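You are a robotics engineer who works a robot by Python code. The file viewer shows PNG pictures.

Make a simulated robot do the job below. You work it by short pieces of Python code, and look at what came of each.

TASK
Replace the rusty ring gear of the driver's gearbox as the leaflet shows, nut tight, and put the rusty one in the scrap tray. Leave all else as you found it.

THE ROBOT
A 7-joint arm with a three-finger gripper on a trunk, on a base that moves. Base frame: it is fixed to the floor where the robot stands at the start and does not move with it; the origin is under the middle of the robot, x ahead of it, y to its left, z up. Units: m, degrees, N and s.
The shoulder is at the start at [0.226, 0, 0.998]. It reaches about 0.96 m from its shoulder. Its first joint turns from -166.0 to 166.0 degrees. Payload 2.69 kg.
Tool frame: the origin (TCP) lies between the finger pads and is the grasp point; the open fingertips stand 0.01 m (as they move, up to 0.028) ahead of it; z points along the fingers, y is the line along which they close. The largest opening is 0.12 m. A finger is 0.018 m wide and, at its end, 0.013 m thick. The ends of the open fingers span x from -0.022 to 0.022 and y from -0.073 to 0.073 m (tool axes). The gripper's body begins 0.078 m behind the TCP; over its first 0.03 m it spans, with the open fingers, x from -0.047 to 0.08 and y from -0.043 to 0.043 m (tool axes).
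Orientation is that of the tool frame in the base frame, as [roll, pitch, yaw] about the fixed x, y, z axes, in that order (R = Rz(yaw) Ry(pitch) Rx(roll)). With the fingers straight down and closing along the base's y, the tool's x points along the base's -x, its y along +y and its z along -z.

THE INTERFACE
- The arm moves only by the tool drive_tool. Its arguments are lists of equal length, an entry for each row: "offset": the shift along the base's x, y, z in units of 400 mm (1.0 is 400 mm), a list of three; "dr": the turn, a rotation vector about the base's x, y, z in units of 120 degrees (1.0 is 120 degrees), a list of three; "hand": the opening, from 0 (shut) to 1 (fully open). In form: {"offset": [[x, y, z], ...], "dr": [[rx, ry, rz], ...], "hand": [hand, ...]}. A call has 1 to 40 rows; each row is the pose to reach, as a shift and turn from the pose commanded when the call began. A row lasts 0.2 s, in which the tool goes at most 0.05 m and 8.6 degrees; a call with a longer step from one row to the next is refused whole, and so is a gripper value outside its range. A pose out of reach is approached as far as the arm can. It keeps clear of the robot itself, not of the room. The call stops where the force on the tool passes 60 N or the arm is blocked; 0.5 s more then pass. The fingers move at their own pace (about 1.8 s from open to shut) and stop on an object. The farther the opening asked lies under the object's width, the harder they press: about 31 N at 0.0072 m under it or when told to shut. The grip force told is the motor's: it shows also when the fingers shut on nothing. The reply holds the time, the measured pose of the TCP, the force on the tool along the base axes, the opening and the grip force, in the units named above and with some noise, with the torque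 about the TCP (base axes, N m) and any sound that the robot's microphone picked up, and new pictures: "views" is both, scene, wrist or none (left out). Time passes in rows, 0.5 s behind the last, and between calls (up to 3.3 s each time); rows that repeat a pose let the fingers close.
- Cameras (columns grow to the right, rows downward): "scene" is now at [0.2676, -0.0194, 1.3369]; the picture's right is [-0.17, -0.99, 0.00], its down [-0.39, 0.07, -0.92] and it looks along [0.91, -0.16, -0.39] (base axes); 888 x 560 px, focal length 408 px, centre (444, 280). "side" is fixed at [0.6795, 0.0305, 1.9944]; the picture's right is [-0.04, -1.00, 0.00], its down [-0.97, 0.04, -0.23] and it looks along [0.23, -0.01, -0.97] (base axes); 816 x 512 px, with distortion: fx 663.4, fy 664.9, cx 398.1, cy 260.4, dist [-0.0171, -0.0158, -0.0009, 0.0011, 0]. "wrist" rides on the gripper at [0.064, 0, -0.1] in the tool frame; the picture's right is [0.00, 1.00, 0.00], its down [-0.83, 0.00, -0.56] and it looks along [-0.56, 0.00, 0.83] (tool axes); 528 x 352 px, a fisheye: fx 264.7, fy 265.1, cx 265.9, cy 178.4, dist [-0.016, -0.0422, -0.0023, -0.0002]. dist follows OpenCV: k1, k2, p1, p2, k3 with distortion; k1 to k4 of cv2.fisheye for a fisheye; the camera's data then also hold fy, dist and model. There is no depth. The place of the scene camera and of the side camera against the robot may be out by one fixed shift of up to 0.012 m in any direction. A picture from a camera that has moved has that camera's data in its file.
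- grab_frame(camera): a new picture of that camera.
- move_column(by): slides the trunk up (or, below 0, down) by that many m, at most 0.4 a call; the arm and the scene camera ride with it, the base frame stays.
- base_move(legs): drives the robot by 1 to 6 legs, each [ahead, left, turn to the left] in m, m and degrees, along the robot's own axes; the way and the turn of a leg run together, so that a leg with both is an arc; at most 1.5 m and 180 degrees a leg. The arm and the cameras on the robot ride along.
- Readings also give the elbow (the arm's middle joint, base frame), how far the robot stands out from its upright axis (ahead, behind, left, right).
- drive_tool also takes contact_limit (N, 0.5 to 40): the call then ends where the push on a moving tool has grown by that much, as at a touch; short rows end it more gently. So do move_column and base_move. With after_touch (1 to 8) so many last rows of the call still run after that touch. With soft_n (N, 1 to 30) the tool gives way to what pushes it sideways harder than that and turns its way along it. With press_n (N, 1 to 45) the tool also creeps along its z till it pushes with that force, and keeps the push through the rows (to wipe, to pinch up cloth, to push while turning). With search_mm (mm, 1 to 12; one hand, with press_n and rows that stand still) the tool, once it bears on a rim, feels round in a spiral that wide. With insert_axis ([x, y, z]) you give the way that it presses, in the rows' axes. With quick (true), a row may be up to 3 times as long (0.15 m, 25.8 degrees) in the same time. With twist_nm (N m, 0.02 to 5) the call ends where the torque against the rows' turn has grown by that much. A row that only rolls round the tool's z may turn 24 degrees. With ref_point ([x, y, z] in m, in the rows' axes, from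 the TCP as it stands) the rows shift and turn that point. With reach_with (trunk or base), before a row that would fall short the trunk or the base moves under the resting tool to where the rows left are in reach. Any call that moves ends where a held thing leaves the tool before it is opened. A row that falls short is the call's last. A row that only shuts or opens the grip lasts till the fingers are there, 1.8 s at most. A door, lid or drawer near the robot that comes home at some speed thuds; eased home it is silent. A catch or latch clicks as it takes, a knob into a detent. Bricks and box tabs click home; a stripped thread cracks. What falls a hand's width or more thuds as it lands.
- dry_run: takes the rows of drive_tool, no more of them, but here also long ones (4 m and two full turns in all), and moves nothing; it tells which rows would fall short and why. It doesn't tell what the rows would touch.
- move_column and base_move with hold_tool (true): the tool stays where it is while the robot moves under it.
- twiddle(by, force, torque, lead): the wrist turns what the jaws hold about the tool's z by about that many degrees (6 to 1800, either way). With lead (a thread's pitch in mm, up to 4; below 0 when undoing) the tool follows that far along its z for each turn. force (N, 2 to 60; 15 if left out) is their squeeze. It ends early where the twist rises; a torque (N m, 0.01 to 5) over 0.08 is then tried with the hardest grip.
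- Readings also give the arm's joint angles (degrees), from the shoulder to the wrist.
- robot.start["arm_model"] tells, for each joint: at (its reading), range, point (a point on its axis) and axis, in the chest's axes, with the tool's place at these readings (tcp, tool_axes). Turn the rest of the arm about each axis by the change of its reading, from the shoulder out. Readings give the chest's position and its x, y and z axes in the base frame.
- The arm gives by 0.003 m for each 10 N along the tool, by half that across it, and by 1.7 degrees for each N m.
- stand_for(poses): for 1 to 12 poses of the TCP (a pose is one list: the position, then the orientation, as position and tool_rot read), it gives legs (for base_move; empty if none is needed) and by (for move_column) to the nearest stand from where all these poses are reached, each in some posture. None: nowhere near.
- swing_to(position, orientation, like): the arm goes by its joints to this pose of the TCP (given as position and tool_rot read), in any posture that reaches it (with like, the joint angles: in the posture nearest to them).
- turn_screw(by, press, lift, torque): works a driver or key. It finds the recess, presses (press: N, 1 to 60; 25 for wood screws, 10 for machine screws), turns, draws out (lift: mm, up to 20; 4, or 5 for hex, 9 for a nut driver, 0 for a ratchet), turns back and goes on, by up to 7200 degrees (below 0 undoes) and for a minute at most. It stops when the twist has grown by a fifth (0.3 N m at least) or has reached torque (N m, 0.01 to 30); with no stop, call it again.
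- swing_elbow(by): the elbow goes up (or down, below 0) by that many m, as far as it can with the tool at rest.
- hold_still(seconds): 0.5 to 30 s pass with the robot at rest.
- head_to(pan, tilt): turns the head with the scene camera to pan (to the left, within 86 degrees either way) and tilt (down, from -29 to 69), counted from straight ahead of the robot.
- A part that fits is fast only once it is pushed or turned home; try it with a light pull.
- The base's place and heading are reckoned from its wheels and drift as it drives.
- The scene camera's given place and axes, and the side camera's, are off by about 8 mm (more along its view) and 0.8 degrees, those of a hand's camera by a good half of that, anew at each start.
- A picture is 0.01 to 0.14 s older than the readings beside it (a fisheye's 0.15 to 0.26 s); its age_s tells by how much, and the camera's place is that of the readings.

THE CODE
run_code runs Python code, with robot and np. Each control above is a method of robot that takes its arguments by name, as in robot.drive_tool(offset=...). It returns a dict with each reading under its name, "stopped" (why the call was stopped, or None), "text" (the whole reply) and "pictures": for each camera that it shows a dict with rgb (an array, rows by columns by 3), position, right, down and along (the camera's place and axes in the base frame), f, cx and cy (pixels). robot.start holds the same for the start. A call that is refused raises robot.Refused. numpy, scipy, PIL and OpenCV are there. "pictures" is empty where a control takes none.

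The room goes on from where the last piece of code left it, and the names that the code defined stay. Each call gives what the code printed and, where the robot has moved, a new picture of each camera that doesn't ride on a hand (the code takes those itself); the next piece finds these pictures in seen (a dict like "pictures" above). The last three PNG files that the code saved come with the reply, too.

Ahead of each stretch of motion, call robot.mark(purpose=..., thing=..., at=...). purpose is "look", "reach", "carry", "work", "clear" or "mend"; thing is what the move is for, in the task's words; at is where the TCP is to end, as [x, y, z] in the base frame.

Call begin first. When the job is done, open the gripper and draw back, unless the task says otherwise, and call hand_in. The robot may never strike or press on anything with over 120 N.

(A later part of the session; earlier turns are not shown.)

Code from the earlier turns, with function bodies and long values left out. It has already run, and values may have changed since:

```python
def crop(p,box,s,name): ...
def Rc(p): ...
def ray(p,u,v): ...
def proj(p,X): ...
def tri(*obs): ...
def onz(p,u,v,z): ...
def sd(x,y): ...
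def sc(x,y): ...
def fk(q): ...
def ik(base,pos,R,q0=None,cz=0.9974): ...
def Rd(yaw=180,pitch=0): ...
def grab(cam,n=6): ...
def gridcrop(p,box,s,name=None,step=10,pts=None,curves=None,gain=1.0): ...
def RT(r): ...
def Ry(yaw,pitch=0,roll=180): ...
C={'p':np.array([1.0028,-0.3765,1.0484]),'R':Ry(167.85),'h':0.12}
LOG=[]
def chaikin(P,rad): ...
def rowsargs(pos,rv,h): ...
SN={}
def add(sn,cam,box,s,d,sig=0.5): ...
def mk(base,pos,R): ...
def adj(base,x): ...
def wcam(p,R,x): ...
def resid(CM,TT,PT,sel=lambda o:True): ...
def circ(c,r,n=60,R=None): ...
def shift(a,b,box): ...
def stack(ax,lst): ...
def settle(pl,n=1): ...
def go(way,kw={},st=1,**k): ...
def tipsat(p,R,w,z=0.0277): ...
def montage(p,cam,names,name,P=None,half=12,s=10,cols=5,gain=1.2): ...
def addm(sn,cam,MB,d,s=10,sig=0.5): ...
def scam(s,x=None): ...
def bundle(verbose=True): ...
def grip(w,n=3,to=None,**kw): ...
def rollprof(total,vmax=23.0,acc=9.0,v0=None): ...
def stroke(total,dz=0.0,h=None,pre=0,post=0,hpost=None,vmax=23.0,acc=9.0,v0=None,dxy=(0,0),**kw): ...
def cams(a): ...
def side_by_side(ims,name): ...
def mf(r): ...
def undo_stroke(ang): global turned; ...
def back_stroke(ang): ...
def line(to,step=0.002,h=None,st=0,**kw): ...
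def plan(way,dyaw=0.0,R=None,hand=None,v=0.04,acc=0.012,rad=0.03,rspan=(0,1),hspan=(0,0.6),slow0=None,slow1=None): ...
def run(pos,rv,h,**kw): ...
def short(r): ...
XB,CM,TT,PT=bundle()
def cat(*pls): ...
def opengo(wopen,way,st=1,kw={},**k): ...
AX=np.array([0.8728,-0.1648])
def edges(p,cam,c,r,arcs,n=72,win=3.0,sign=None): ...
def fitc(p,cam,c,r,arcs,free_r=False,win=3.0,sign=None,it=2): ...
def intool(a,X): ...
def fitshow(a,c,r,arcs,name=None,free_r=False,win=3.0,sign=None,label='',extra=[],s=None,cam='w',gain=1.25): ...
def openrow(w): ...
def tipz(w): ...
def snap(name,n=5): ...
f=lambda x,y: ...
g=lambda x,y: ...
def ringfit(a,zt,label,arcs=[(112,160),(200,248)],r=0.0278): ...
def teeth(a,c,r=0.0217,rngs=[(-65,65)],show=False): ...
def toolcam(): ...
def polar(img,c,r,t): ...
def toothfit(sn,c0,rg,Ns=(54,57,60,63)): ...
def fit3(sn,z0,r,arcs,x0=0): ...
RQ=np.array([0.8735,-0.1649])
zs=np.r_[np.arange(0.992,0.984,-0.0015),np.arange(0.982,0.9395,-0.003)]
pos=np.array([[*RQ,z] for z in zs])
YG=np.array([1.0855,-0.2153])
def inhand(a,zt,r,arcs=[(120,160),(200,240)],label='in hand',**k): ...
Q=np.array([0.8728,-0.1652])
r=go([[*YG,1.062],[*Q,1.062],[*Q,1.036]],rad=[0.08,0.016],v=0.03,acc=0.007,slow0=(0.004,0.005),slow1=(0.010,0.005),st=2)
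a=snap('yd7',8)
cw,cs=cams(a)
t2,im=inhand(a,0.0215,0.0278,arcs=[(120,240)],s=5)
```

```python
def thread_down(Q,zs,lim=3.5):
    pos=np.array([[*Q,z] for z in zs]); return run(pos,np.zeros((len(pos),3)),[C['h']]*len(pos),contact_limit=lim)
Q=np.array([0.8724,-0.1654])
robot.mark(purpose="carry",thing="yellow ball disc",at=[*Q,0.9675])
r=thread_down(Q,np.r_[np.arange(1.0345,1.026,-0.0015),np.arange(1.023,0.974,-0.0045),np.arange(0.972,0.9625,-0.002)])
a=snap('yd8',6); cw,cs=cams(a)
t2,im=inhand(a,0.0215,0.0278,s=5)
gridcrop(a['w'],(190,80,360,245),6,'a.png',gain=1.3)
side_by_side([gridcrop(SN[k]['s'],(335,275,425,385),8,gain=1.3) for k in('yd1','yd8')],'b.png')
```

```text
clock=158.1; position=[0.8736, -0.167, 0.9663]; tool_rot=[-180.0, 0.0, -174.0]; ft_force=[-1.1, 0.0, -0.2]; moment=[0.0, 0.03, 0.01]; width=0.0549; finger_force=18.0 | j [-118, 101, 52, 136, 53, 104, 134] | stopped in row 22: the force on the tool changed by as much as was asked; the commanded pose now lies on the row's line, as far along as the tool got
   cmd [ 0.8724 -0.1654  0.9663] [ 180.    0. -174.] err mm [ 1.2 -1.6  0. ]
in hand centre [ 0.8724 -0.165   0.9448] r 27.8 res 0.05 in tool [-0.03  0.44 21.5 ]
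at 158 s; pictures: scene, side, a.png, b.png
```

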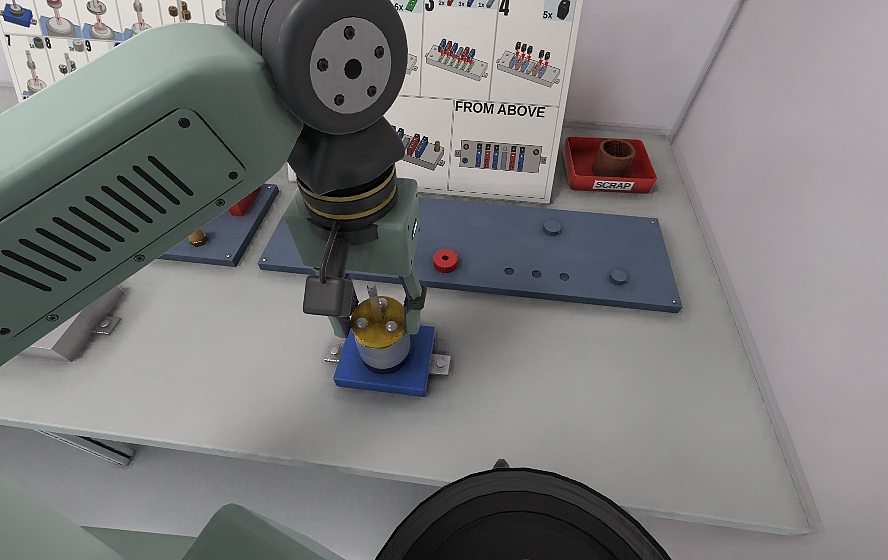

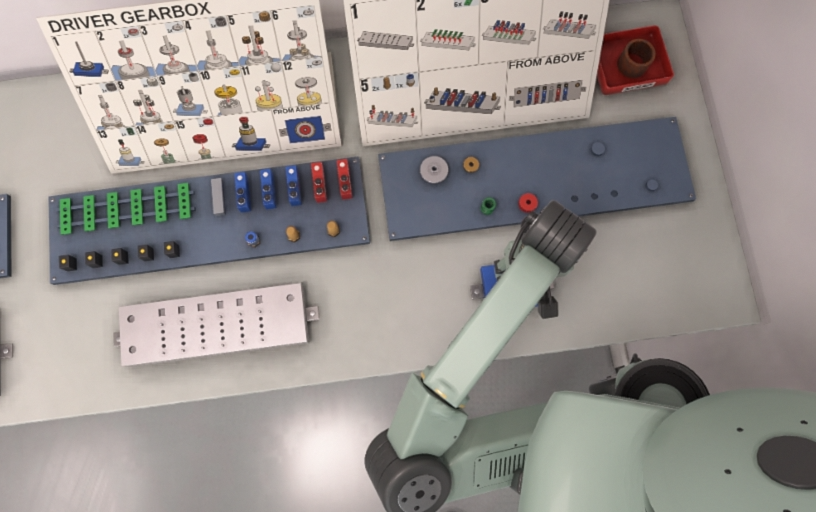

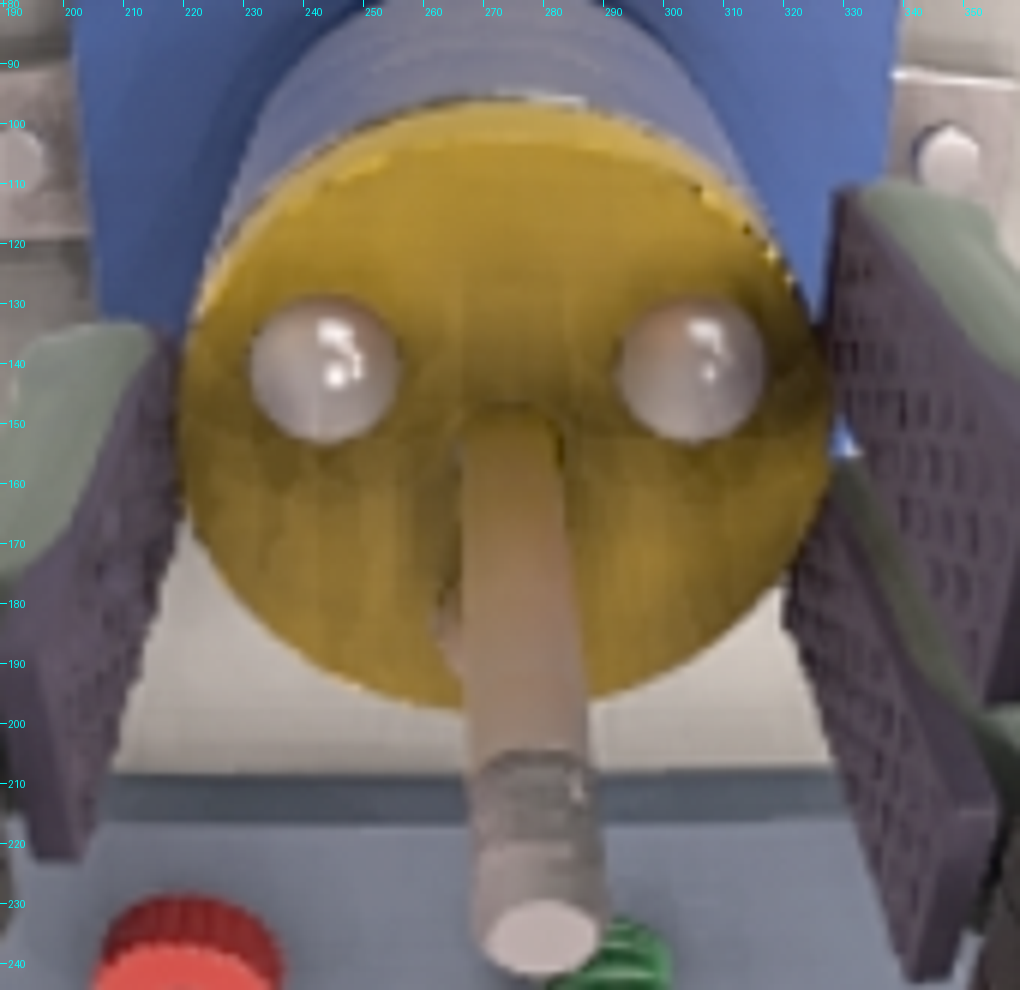

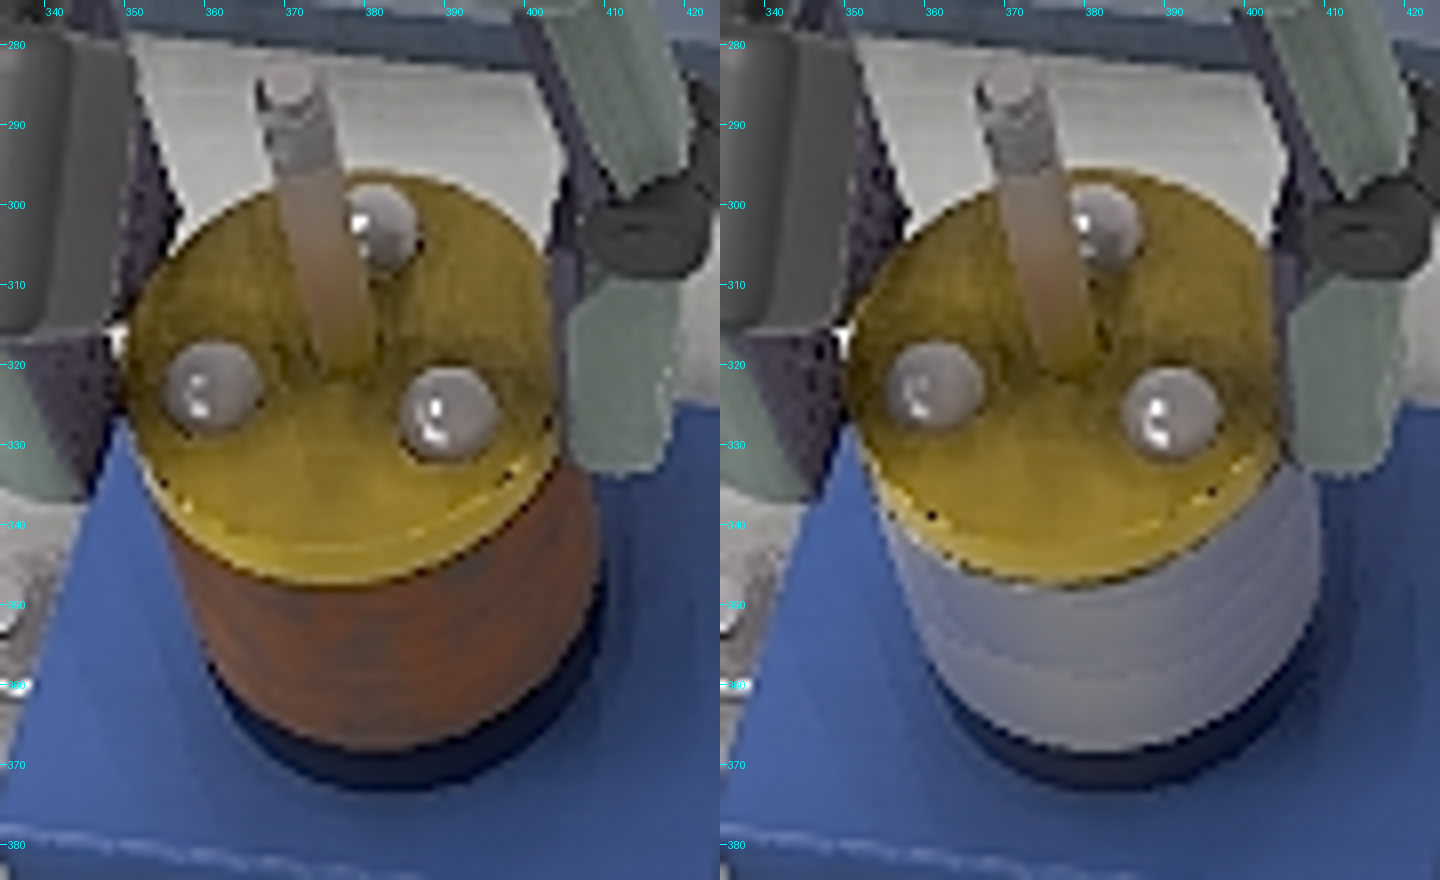

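```python
C['p'][2]=0.9672
robot.mark(purpose="clear",thing="yellow ball disc",at=list(C['p']))
r=openrow(0.067)
PG=np.array([1.0836,-0.0370])
robot.mark(purpose="reach",thing="pressure plate",at=[*PG,0.9047])
r=go([[*C['p'][:2],1.062],[*PG,1.04],[*PG,0.922]],hand=0.062,hspan=(0.4,0.7),rad=[0.025,0.08],v=0.035,acc=0.009,slow0=(0.01,0.010),slow1=(0.006,0.006),st=2)
a=snap('pp5'); cw,cs=cams(a)
c,rr,im=fitshow(a,[*PG,0.8837],0.025,[(80,280)],'a.png',label='plate',free_r=True)
side_by_side([gridcrop(SN[k]['s'],(335,275,425,385),8,gain=1.3) for k in('pp3','pp5')],'b.png')
```

```text
clock=158.7; position=[0.8735, -0.167, 0.9663]; tool_rot=[-180.0, 0.0, -174.0]; ft_force=[0.2, -0.1, 0.1]; mean force=[0.06, -0.12, -0.44]; moment=[0.02, -0.03, 0.02]; width=0.0672; finger_force=0.0 | j [-118, 101, 52, 136, 53, 104, 134] | 
   cmd [ 0.8724 -0.1654  0.9672] [ 180.    0. -174.] err mm [ 1.1 -1.6 -0.9]
clock=162.5; position=[1.0827, -0.0377, 0.9232]; tool_rot=[-180.0, -0.1, -174.1]; ft_force=[-0.1, 0.5, 0.0]; mean force=[-0.36, -0.41, -0.22]; moment=[-0.02, 0.0, 0.02]; width=0.0621; finger_force=0.1 | j [-95, 103, 77, 97, 75, 100, 157] | 
   cmd [ 1.0836 -0.037   0.922 ] [ 180.    0. -174.] err mm [-0.9 -0.7  1.2]
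plate centre [ 1.0842 -0.0367  0.8837] r 24.96 res 0.08 in tool [-0.6   0.27 38.3 ]
at 163 s; pictures: scene, side, a.png, b.png
```

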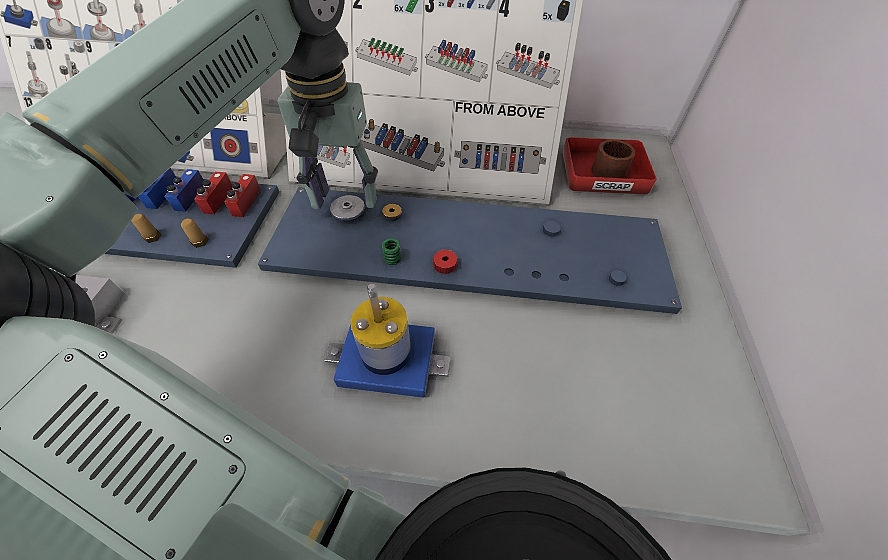

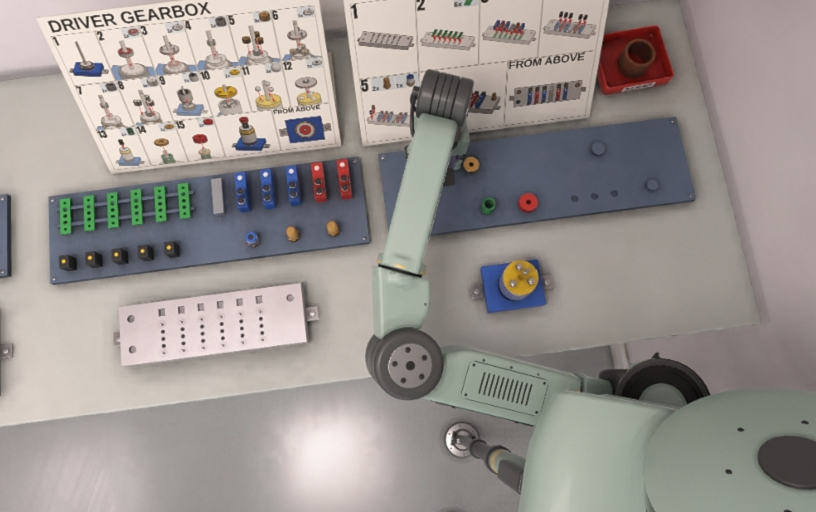

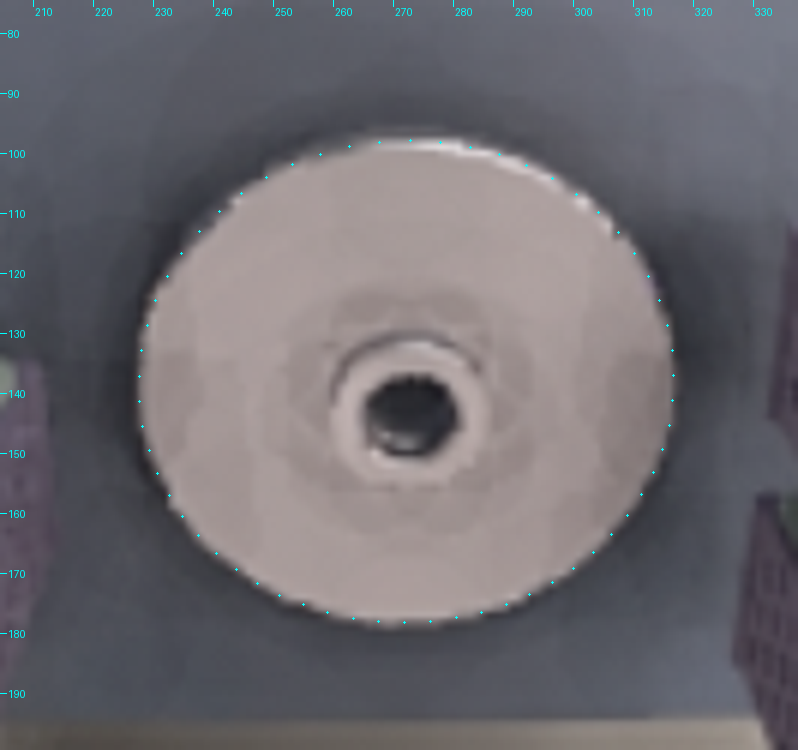

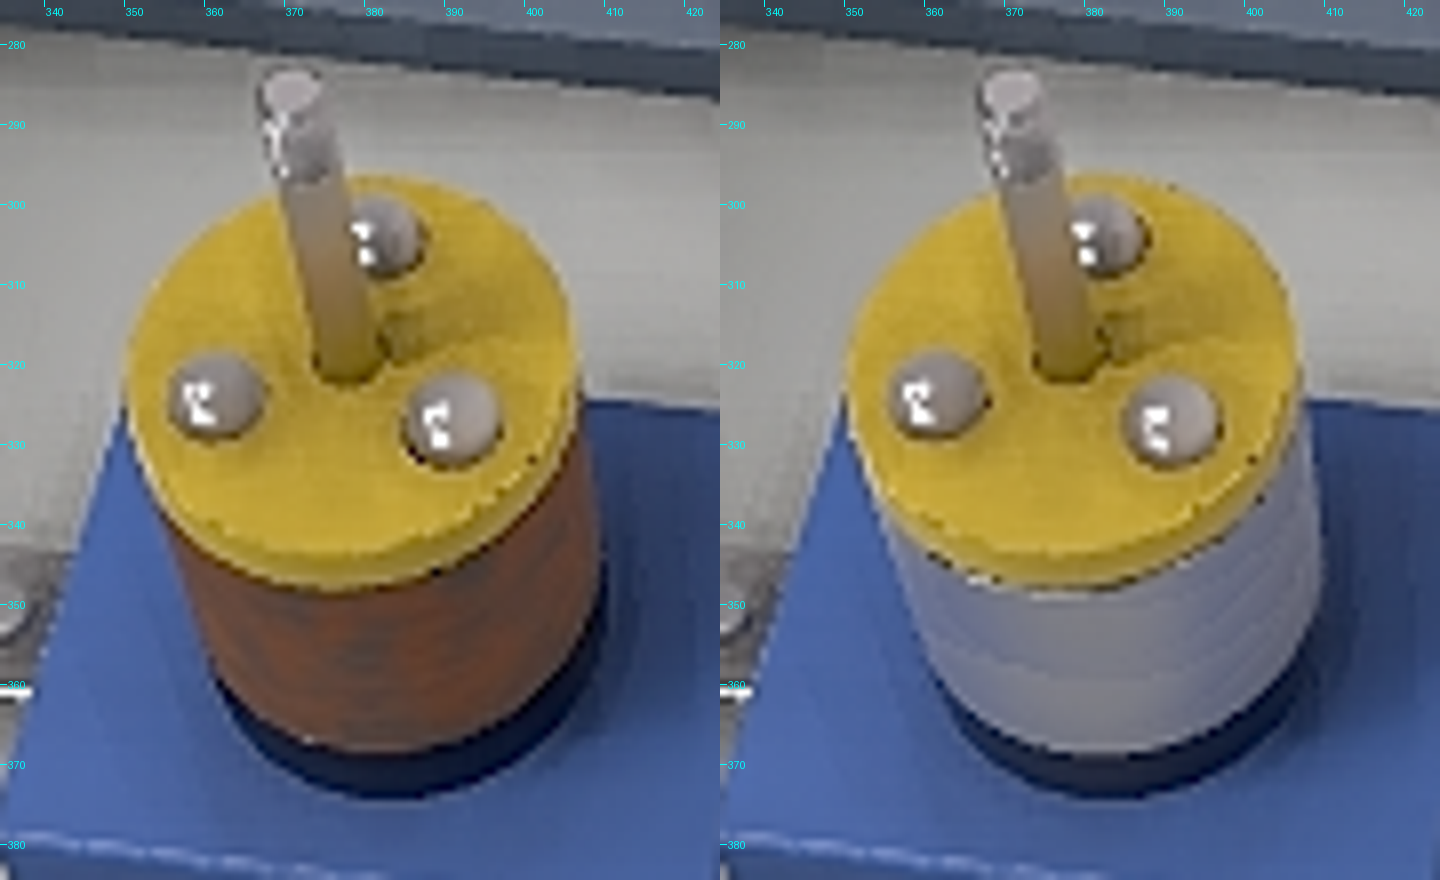

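```python
PG=np.array([1.0841,-0.0370])
robot.mark(purpose="reach",thing="pressure plate",at=[*PG,0.9047])
r=go([[*PG,0.9047]],v=0.007,acc=0.004,st=0)
r=grip(0.044,n=3)
a=snap('pp6'); t1,im=inhand(a,0.021,0.025,arcs=[(120,240)],s=5)
assert r['finger_force']>6 and r['width']>0.046
def overshaft(t):  # TCP xy that puts a part held at t (tool, mm) on the axis
    return AX-Ry(186).apply(np.array([t[0],t[1],0])/1000)[:2]
Q=overshaft(t1)-[0.0003,0.0002]; print(Q)
robot.mark(purpose="carry",thing="pressure plate",at=[*Q,0.9786])
r=go([[*PG,1.058],[*Q,1.058],[*Q,1.0315]],rad=[0.08,0.016],v=0.033,acc=0.008,slow0=(0.004,0.005),slow1=(0.010,0.005),st=2)
a=snap('pp7',8); cw,cs=cams(a)
t2,im=inhand(a,0.021,0.025,arcs=[(120,240)],s=5)
c,rr,im=fitshow(a,[*AX,0.938],0.0278,[(-75,75)],None,label='disc bottom edge seen from here')
for k in ('pp0','wa0','sp0'): fitshow(SN[k],[*AX,0.938],0.0278,[(-60,60)],None,label='  same in '+k)
gridcrop(a['w'],(195,30,355,210),6,'a.png',gain=1.3,curves=[proj(cw,circ([*AX,1.0015],0.003,16)),proj(cw,circ([*AX,0.9465],0.0278))],pts=proj(cw,[PT[k] for k in('bFL','bFR','cL','cR')]))
gridcrop(a['s'],(315,225,445,380),7,'b.png',gain=1.3,curves=[proj(cs,circ([*AX,1.0015],0.003,16)),proj(cs,circ(a['p']+a['R'].apply(t2/1000),0.025))])
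```

```text
clock=163.6; position=[1.0841, -0.0388, 0.9039]; tool_rot=[-180.0, -0.1, -174.1]; ft_force=[-0.5, -1.2, 0.0]; moment=[-0.01, -0.03, 0.0]; width=0.0621; finger_force=0.0 | j [-95, 101, 79, 98, 76, 99, 157] | 
   cmd [ 1.0841 -0.037   0.9047] [ 180.    0. -174.] err mm [ 0.  -1.8 -0.8]
clock=164.8; position=[1.084, -0.0388, 0.9039]; tool_rot=[-180.0, -0.1, -174.1]; ft_force=[-0.6, -0.1, 0.2]; mean force=[0.17, 0.19, -0.03]; moment=[0.03, 0.03, 0.02]; width=0.0489; finger_force=18.0 | j [-95, 101, 79, 98, 76, 99, 157] | 
   cmd [ 1.0841 -0.037   0.9047] [ 180.    0. -174.] err mm [-0.1 -1.8 -0.8]
in hand centre [ 1.085  -0.0368  0.8837] r 25.0 res 0.06 in tool [-0.93  0.13 21.  ]
[ 0.8716 -0.1652]
clock=169.0; position=[0.8705, -0.1668, 1.0314]; tool_rot=[-180.0, -0.1, -174.1]; ft_force=[-0.4, -0.5, -0.9]; mean force=[-0.33, 0.13, -0.5]; moment=[0.01, 0.03, 0.05]; width=0.0489; finger_force=17.6 | j [-118, 108, 46, 128, 46, 108, 136] | 
   cmd [ 0.8716 -0.1652  1.0315] [ 180.    0. -174.] err mm [-1.1 -1.6 -0.1]
in hand centre [ 0.8725 -0.1652  1.0105] r 25.0 res 0.11 in tool [-0.95 -0.09 21.  ]
disc bottom edge seen from here centre [ 0.8732 -0.1647  0.938 ] r 27.8 res 0.25 in tool [-1.66  0.4  93.5 ]
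  same in pp0 centre [ 0.8723 -0.1653  0.938 ] r 27.8 res 0.09 in tool [ 0.57 -0.41 41.5 ]
  same in wa0 centre [ 0.8727 -0.1655  0.938 ] r 27.8 res 0.1 in tool [ 0.18 -0.73 76.5 ]
  same in sp0 centre [ 0.8732 -0.1652  0.938 ] r 27.8 res 0.13 in tool [-0.31 -0.48 60.  ]
at 169 s; pictures: scene, side, a.png, b.png
```

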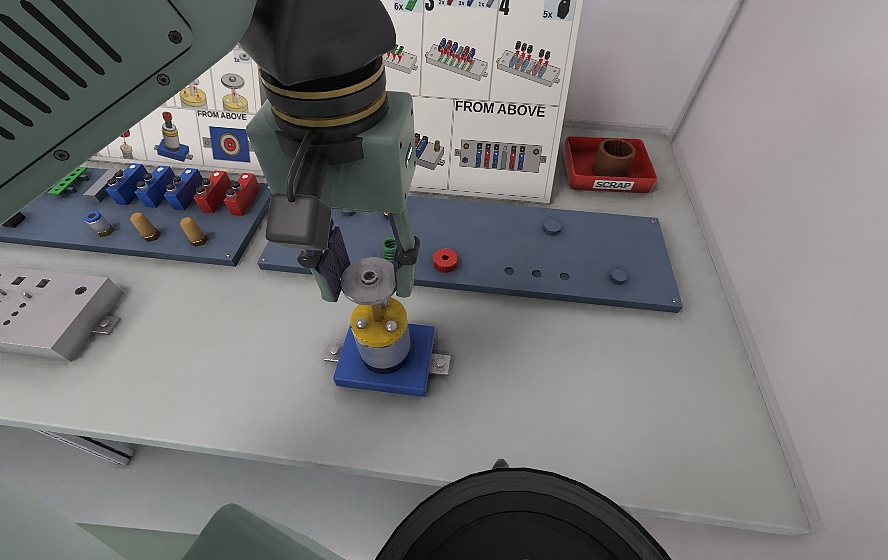

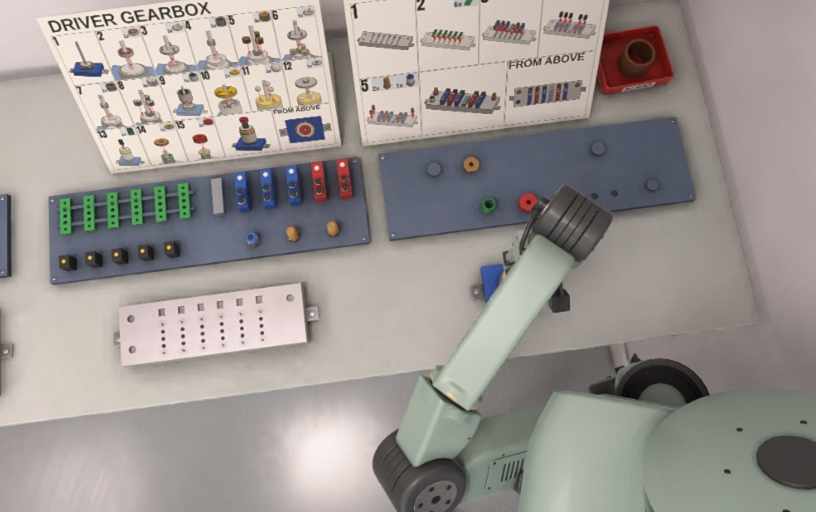

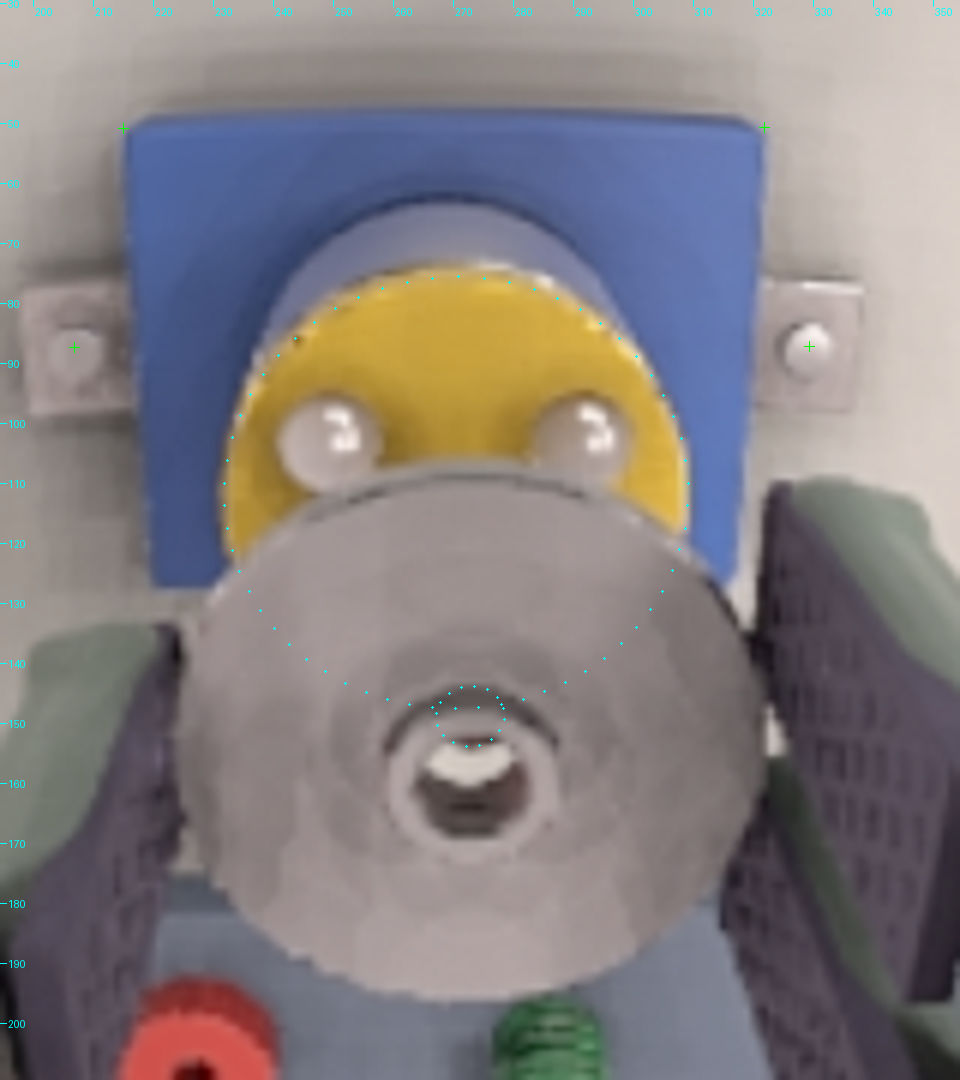

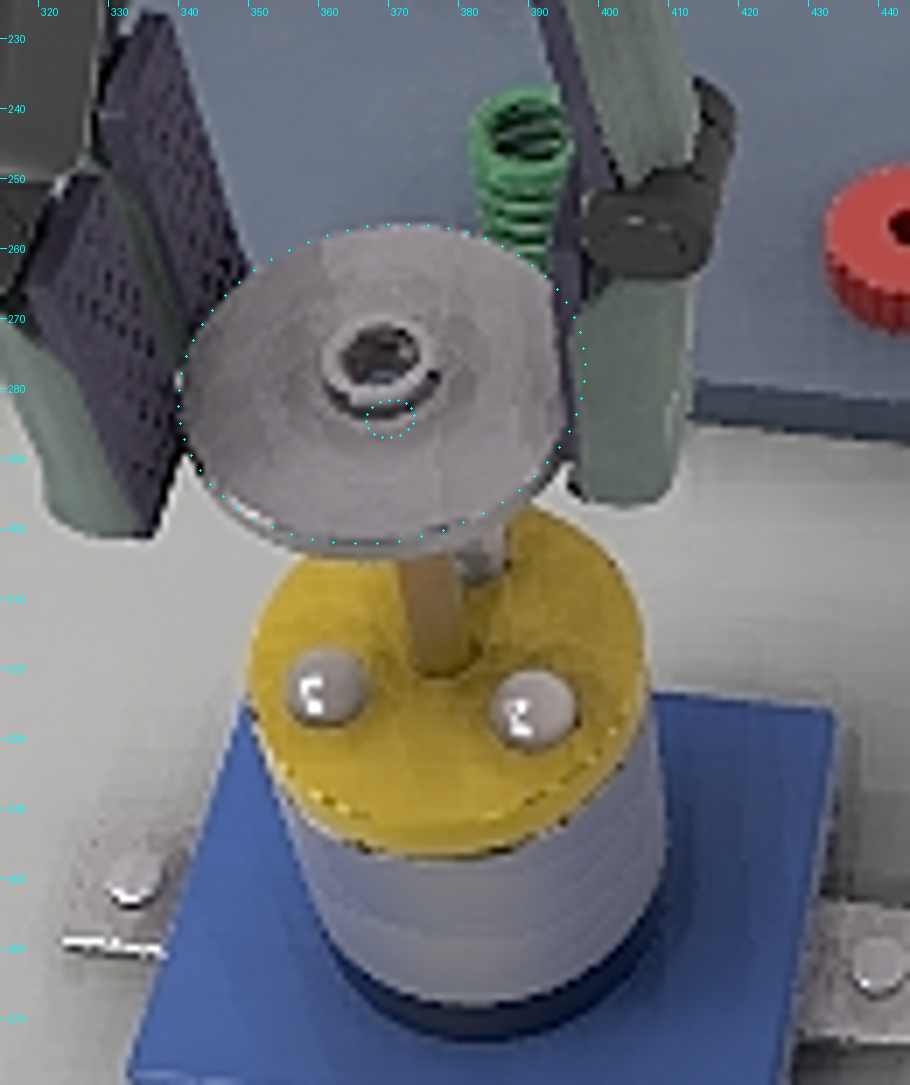

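```python
Q=Q+[0.0003,0.0001]
robot.mark(purpose="carry",thing="pressure plate",at=[*Q,0.9786])
r=thread_down(Q,np.r_[np.arange(1.030,1.0215,-0.0015),np.arange(1.019,0.985,-0.0045),np.arange(0.983,0.9735,-0.002)])
a=snap('pp8',6); cw,cs=cams(a)
t2,im=inhand(a,0.021,0.025,s=5)
side_by_side([gridcrop(SN[k]['w'],(205,80,345,235),5,gain=1.3) for k in('pp1','pp8')],'a.png')
side_by_side([gridcrop(SN[k]['s'],(335,275,425,385),8,gain=1.3) for k in('pp1','pp8')],'b.png')
```

```text
clock=170.8; position=[0.8717, -0.165, 1.0265]; tool_rot=[-180.0, 0.0, -174.1]; ft_force=[1.6, -0.7, -0.3]; moment=[0.02, 0.03, 0.0]; width=0.0489; finger_force=18.2 | j [-118, 107, 46, 129, 46, 108, 136] | stopped in row 6: the force on the tool changed by as much as was asked; the commanded pose now lies on the row's line, as far along as the tool got
   cmd [ 0.8719 -0.1651  1.0265] [ 180.    0. -174.] err mm [-0.2  0.1  0. ]
in hand centre [ 0.8729 -0.1648  1.0055] r 25.0 res 0.18 in tool [-1.07  0.18 21.  ]
at 171 s; pictures: scene, side, a.png, b.png
```

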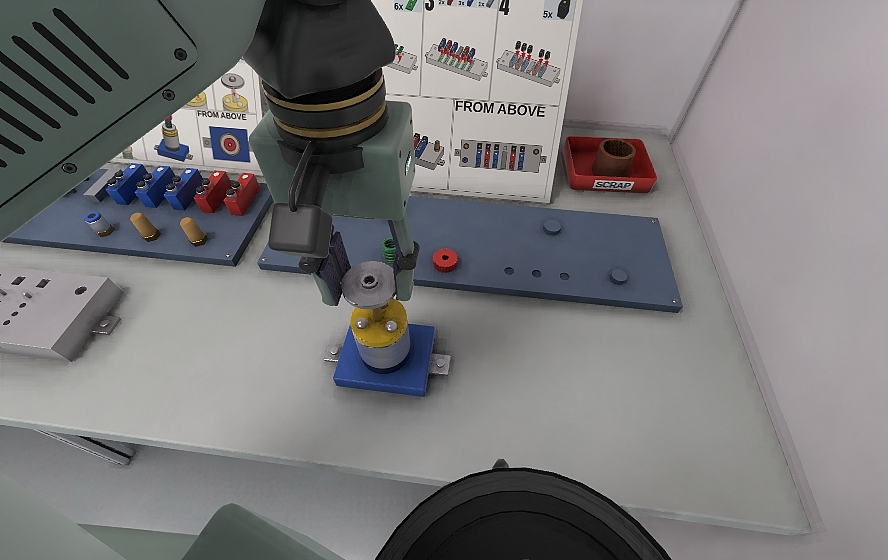

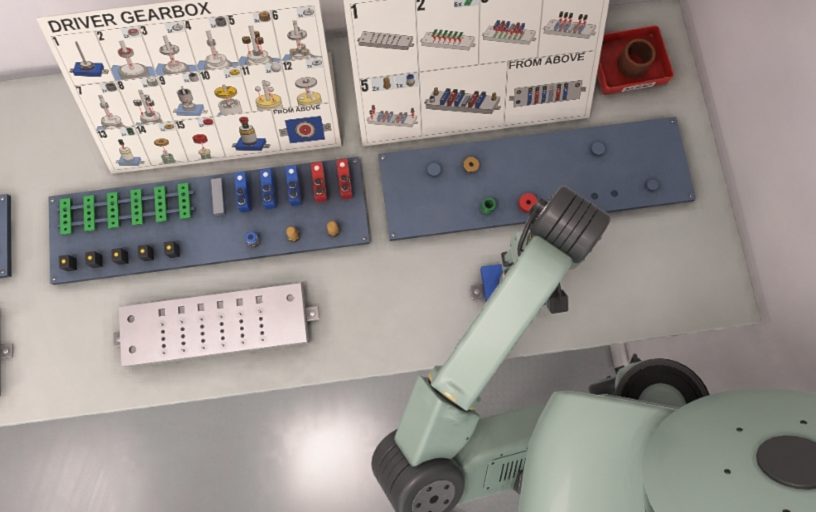

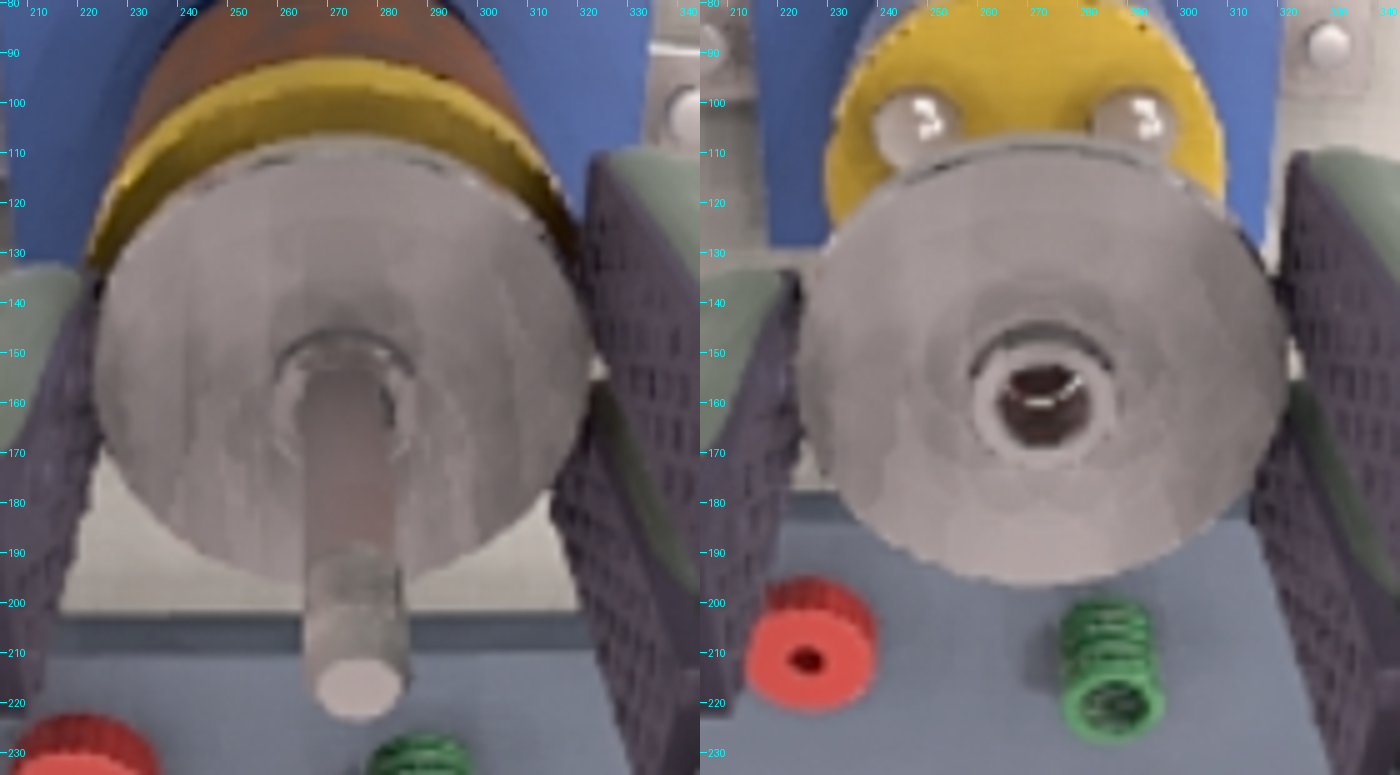

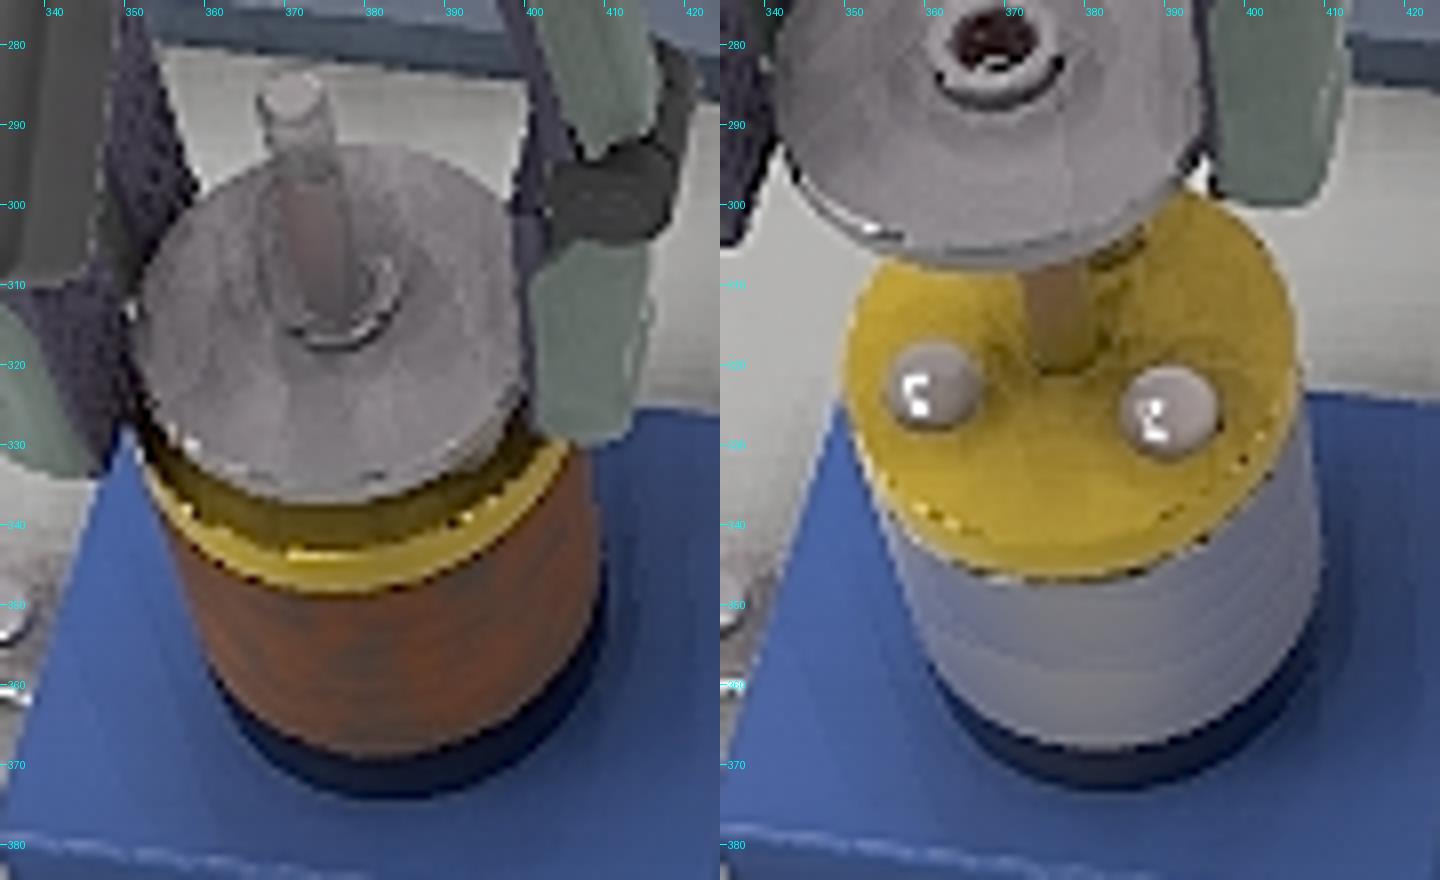

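```python
a=snap('pp8',14); cw,cs=cams(a)
pc=a['p']+a['R'].apply(np.array([-1.0,0.1,21])/1000)
cc=[circ([*AX,1.0015],0.003,16),circ(pc+[0,0,0.004],0.0044,24),circ(pc-[0,0,0.004],0.0044,12)]
side_by_side([gridcrop(a['w'],(252,138,294,178),17,gain=1.6,step=5),gridcrop(a['w'],(252,138,294,178),17,gain=1.6,step=5,curves=[proj(cw,c) for c in cc])],'a.png')
side_by_side([gridcrop(a['s'],(356,268,384,296),25,gain=1.6,step=5),gridcrop(a['s'],(356,268,384,296),25,gain=1.6,step=5,curves=[proj(cs,c) for c in cc])],'b.png')
side_by_side([gridcrop(SN[k]['w'],(252,138,294,178),11,gain=1.6,step=5) for k in('pp2','pp6','pp7')],'c.png')
print(LOG[-1][1]['text'])
```

```text
clock: 170.8
position: [0.8717, -0.165, 1.0265]
tool_rot: [-180.0, 0.0, -174.1]
ft_force: [1.6, -0.7, -0.3]
moment: [0.02, 0.03, 0.0]
width: 0.0489
finger_force: 18.2
joint angles: [-118.6, 107.5, 46.8, 129.6, 46.9, 108.2, 136.8]
elbow: [0.5918, 0.0206, 1.1275]
joints allow a turn about the tool's z of: [40.0, 0.0]
trunk travel left (down, up): [-0.572, 0.041]
robot x, y, heading: [0.44, -0.2667, -11.9]
stands out: [0.451, 0.306, 0.385, 0.306]
chest position: [0.5634, -0.2925, 0.9956]
chest axes: [[0.9777, -0.2101, -0.0001], [0.2101, 0.9777, 0.0], [0.0001, 0.0, 1.0]]
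head pan, tilt: [24.9, 52.1]
stopped in row 6: the force on the tool changed by as much as was asked; the commanded pose now lies on the row's line, as far along as the tool got
at 171 s; pictures: a.png, b.png, c.png
```

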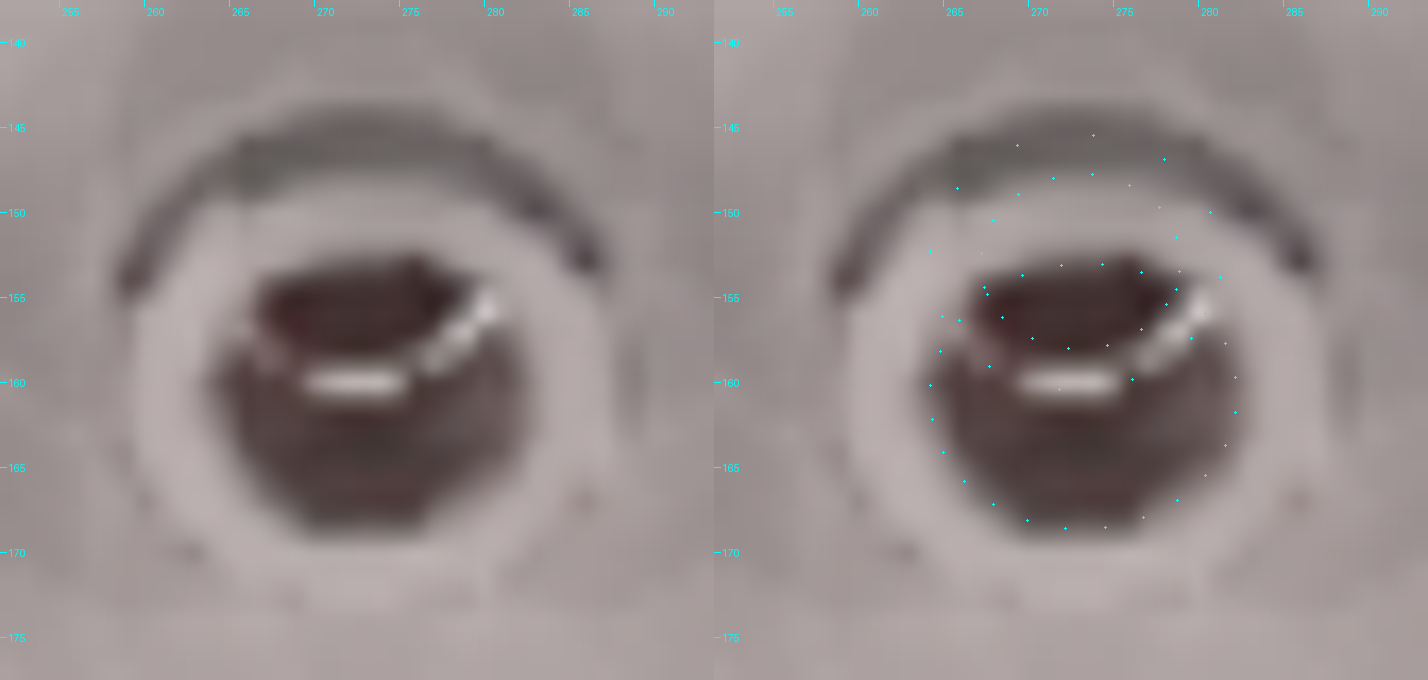

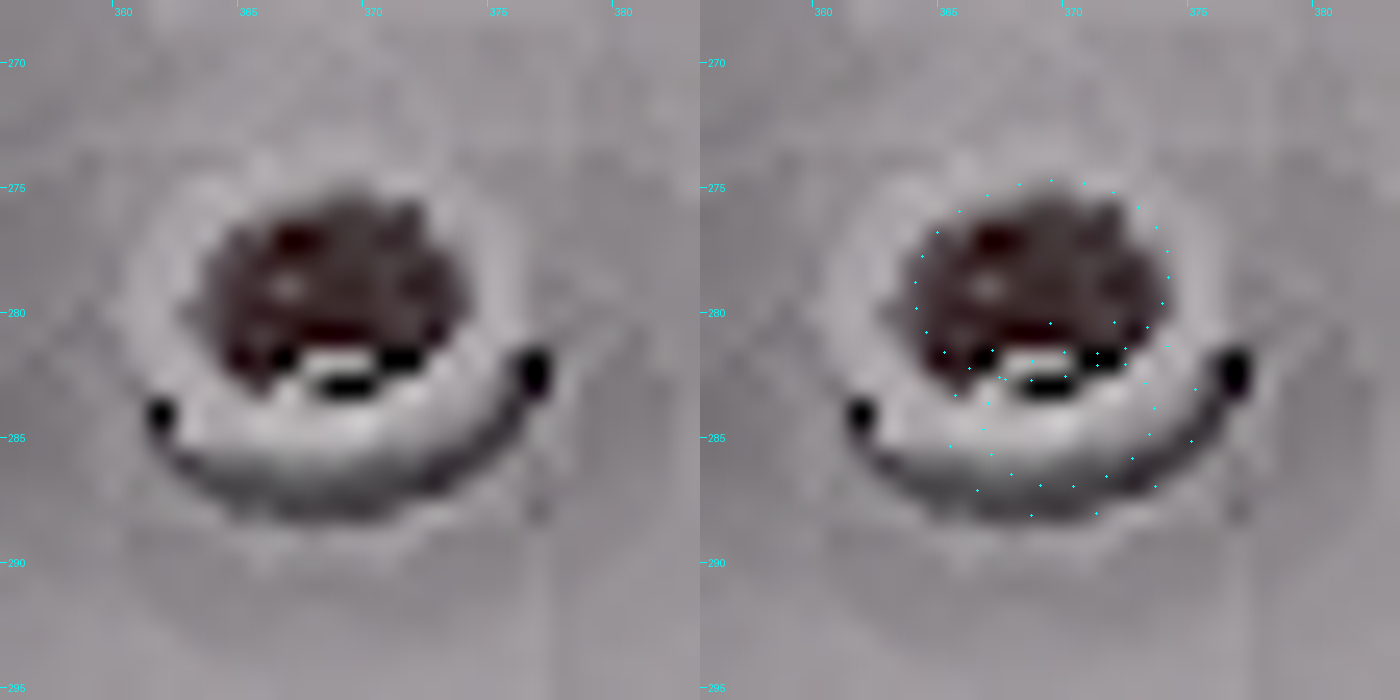

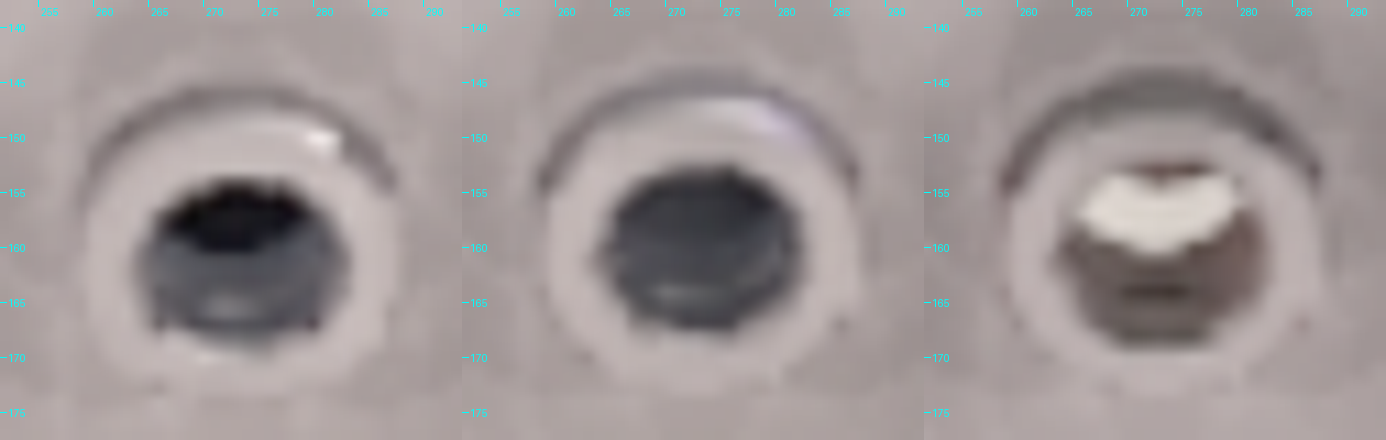

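```python
Q=Q+[0.0006,-0.00025]
robot.mark(purpose="carry",thing="pressure plate",at=[*Q,0.9786])
r=thread_down(Q,np.r_[1.0265,np.arange(1.025,1.020,-0.0015),np.arange(1.018,0.985,-0.004),np.arange(0.983,0.9735,-0.002)],lim=5)
a=snap('pp9',6); cw,cs=cams(a)
t2,im=inhand(a,0.021,0.025,s=5)
side_by_side([gridcrop(SN[k]['w'],(205,80,345,235),5,gain=1.3) for k in('pp1','pp9')],'a.png')
side_by_side([gridcrop(SN[k]['s'],(335,275,425,385),8,gain=1.3) for k in('pp1','pp9')],'b.png')
```

```text
clock=173.1; position=[0.8725, -0.1656, 1.0131]; tool_rot=[-180.0, -0.1, -174.1]; ft_force=[0.0, 0.3, -0.1]; moment=[-0.01, -0.03, 0.05]; width=0.0489; finger_force=17.2 | j [-118, 106, 48, 131, 48, 107, 136] | stopped in row 9: the force on the tool changed by as much as was asked; the commanded pose now lies on the row's line, as far along as the tool got
   cmd [ 0.8725 -0.1654  1.0131] [ 180.    0. -174.] err mm [ 0.  -0.2  0. ]
in hand centre [ 0.8738 -0.165   0.9921] r 25.0 res 0.16 in tool [-1.34  0.27 21.  ]
at 173 s; pictures: scene, side, a.png, b.png
```

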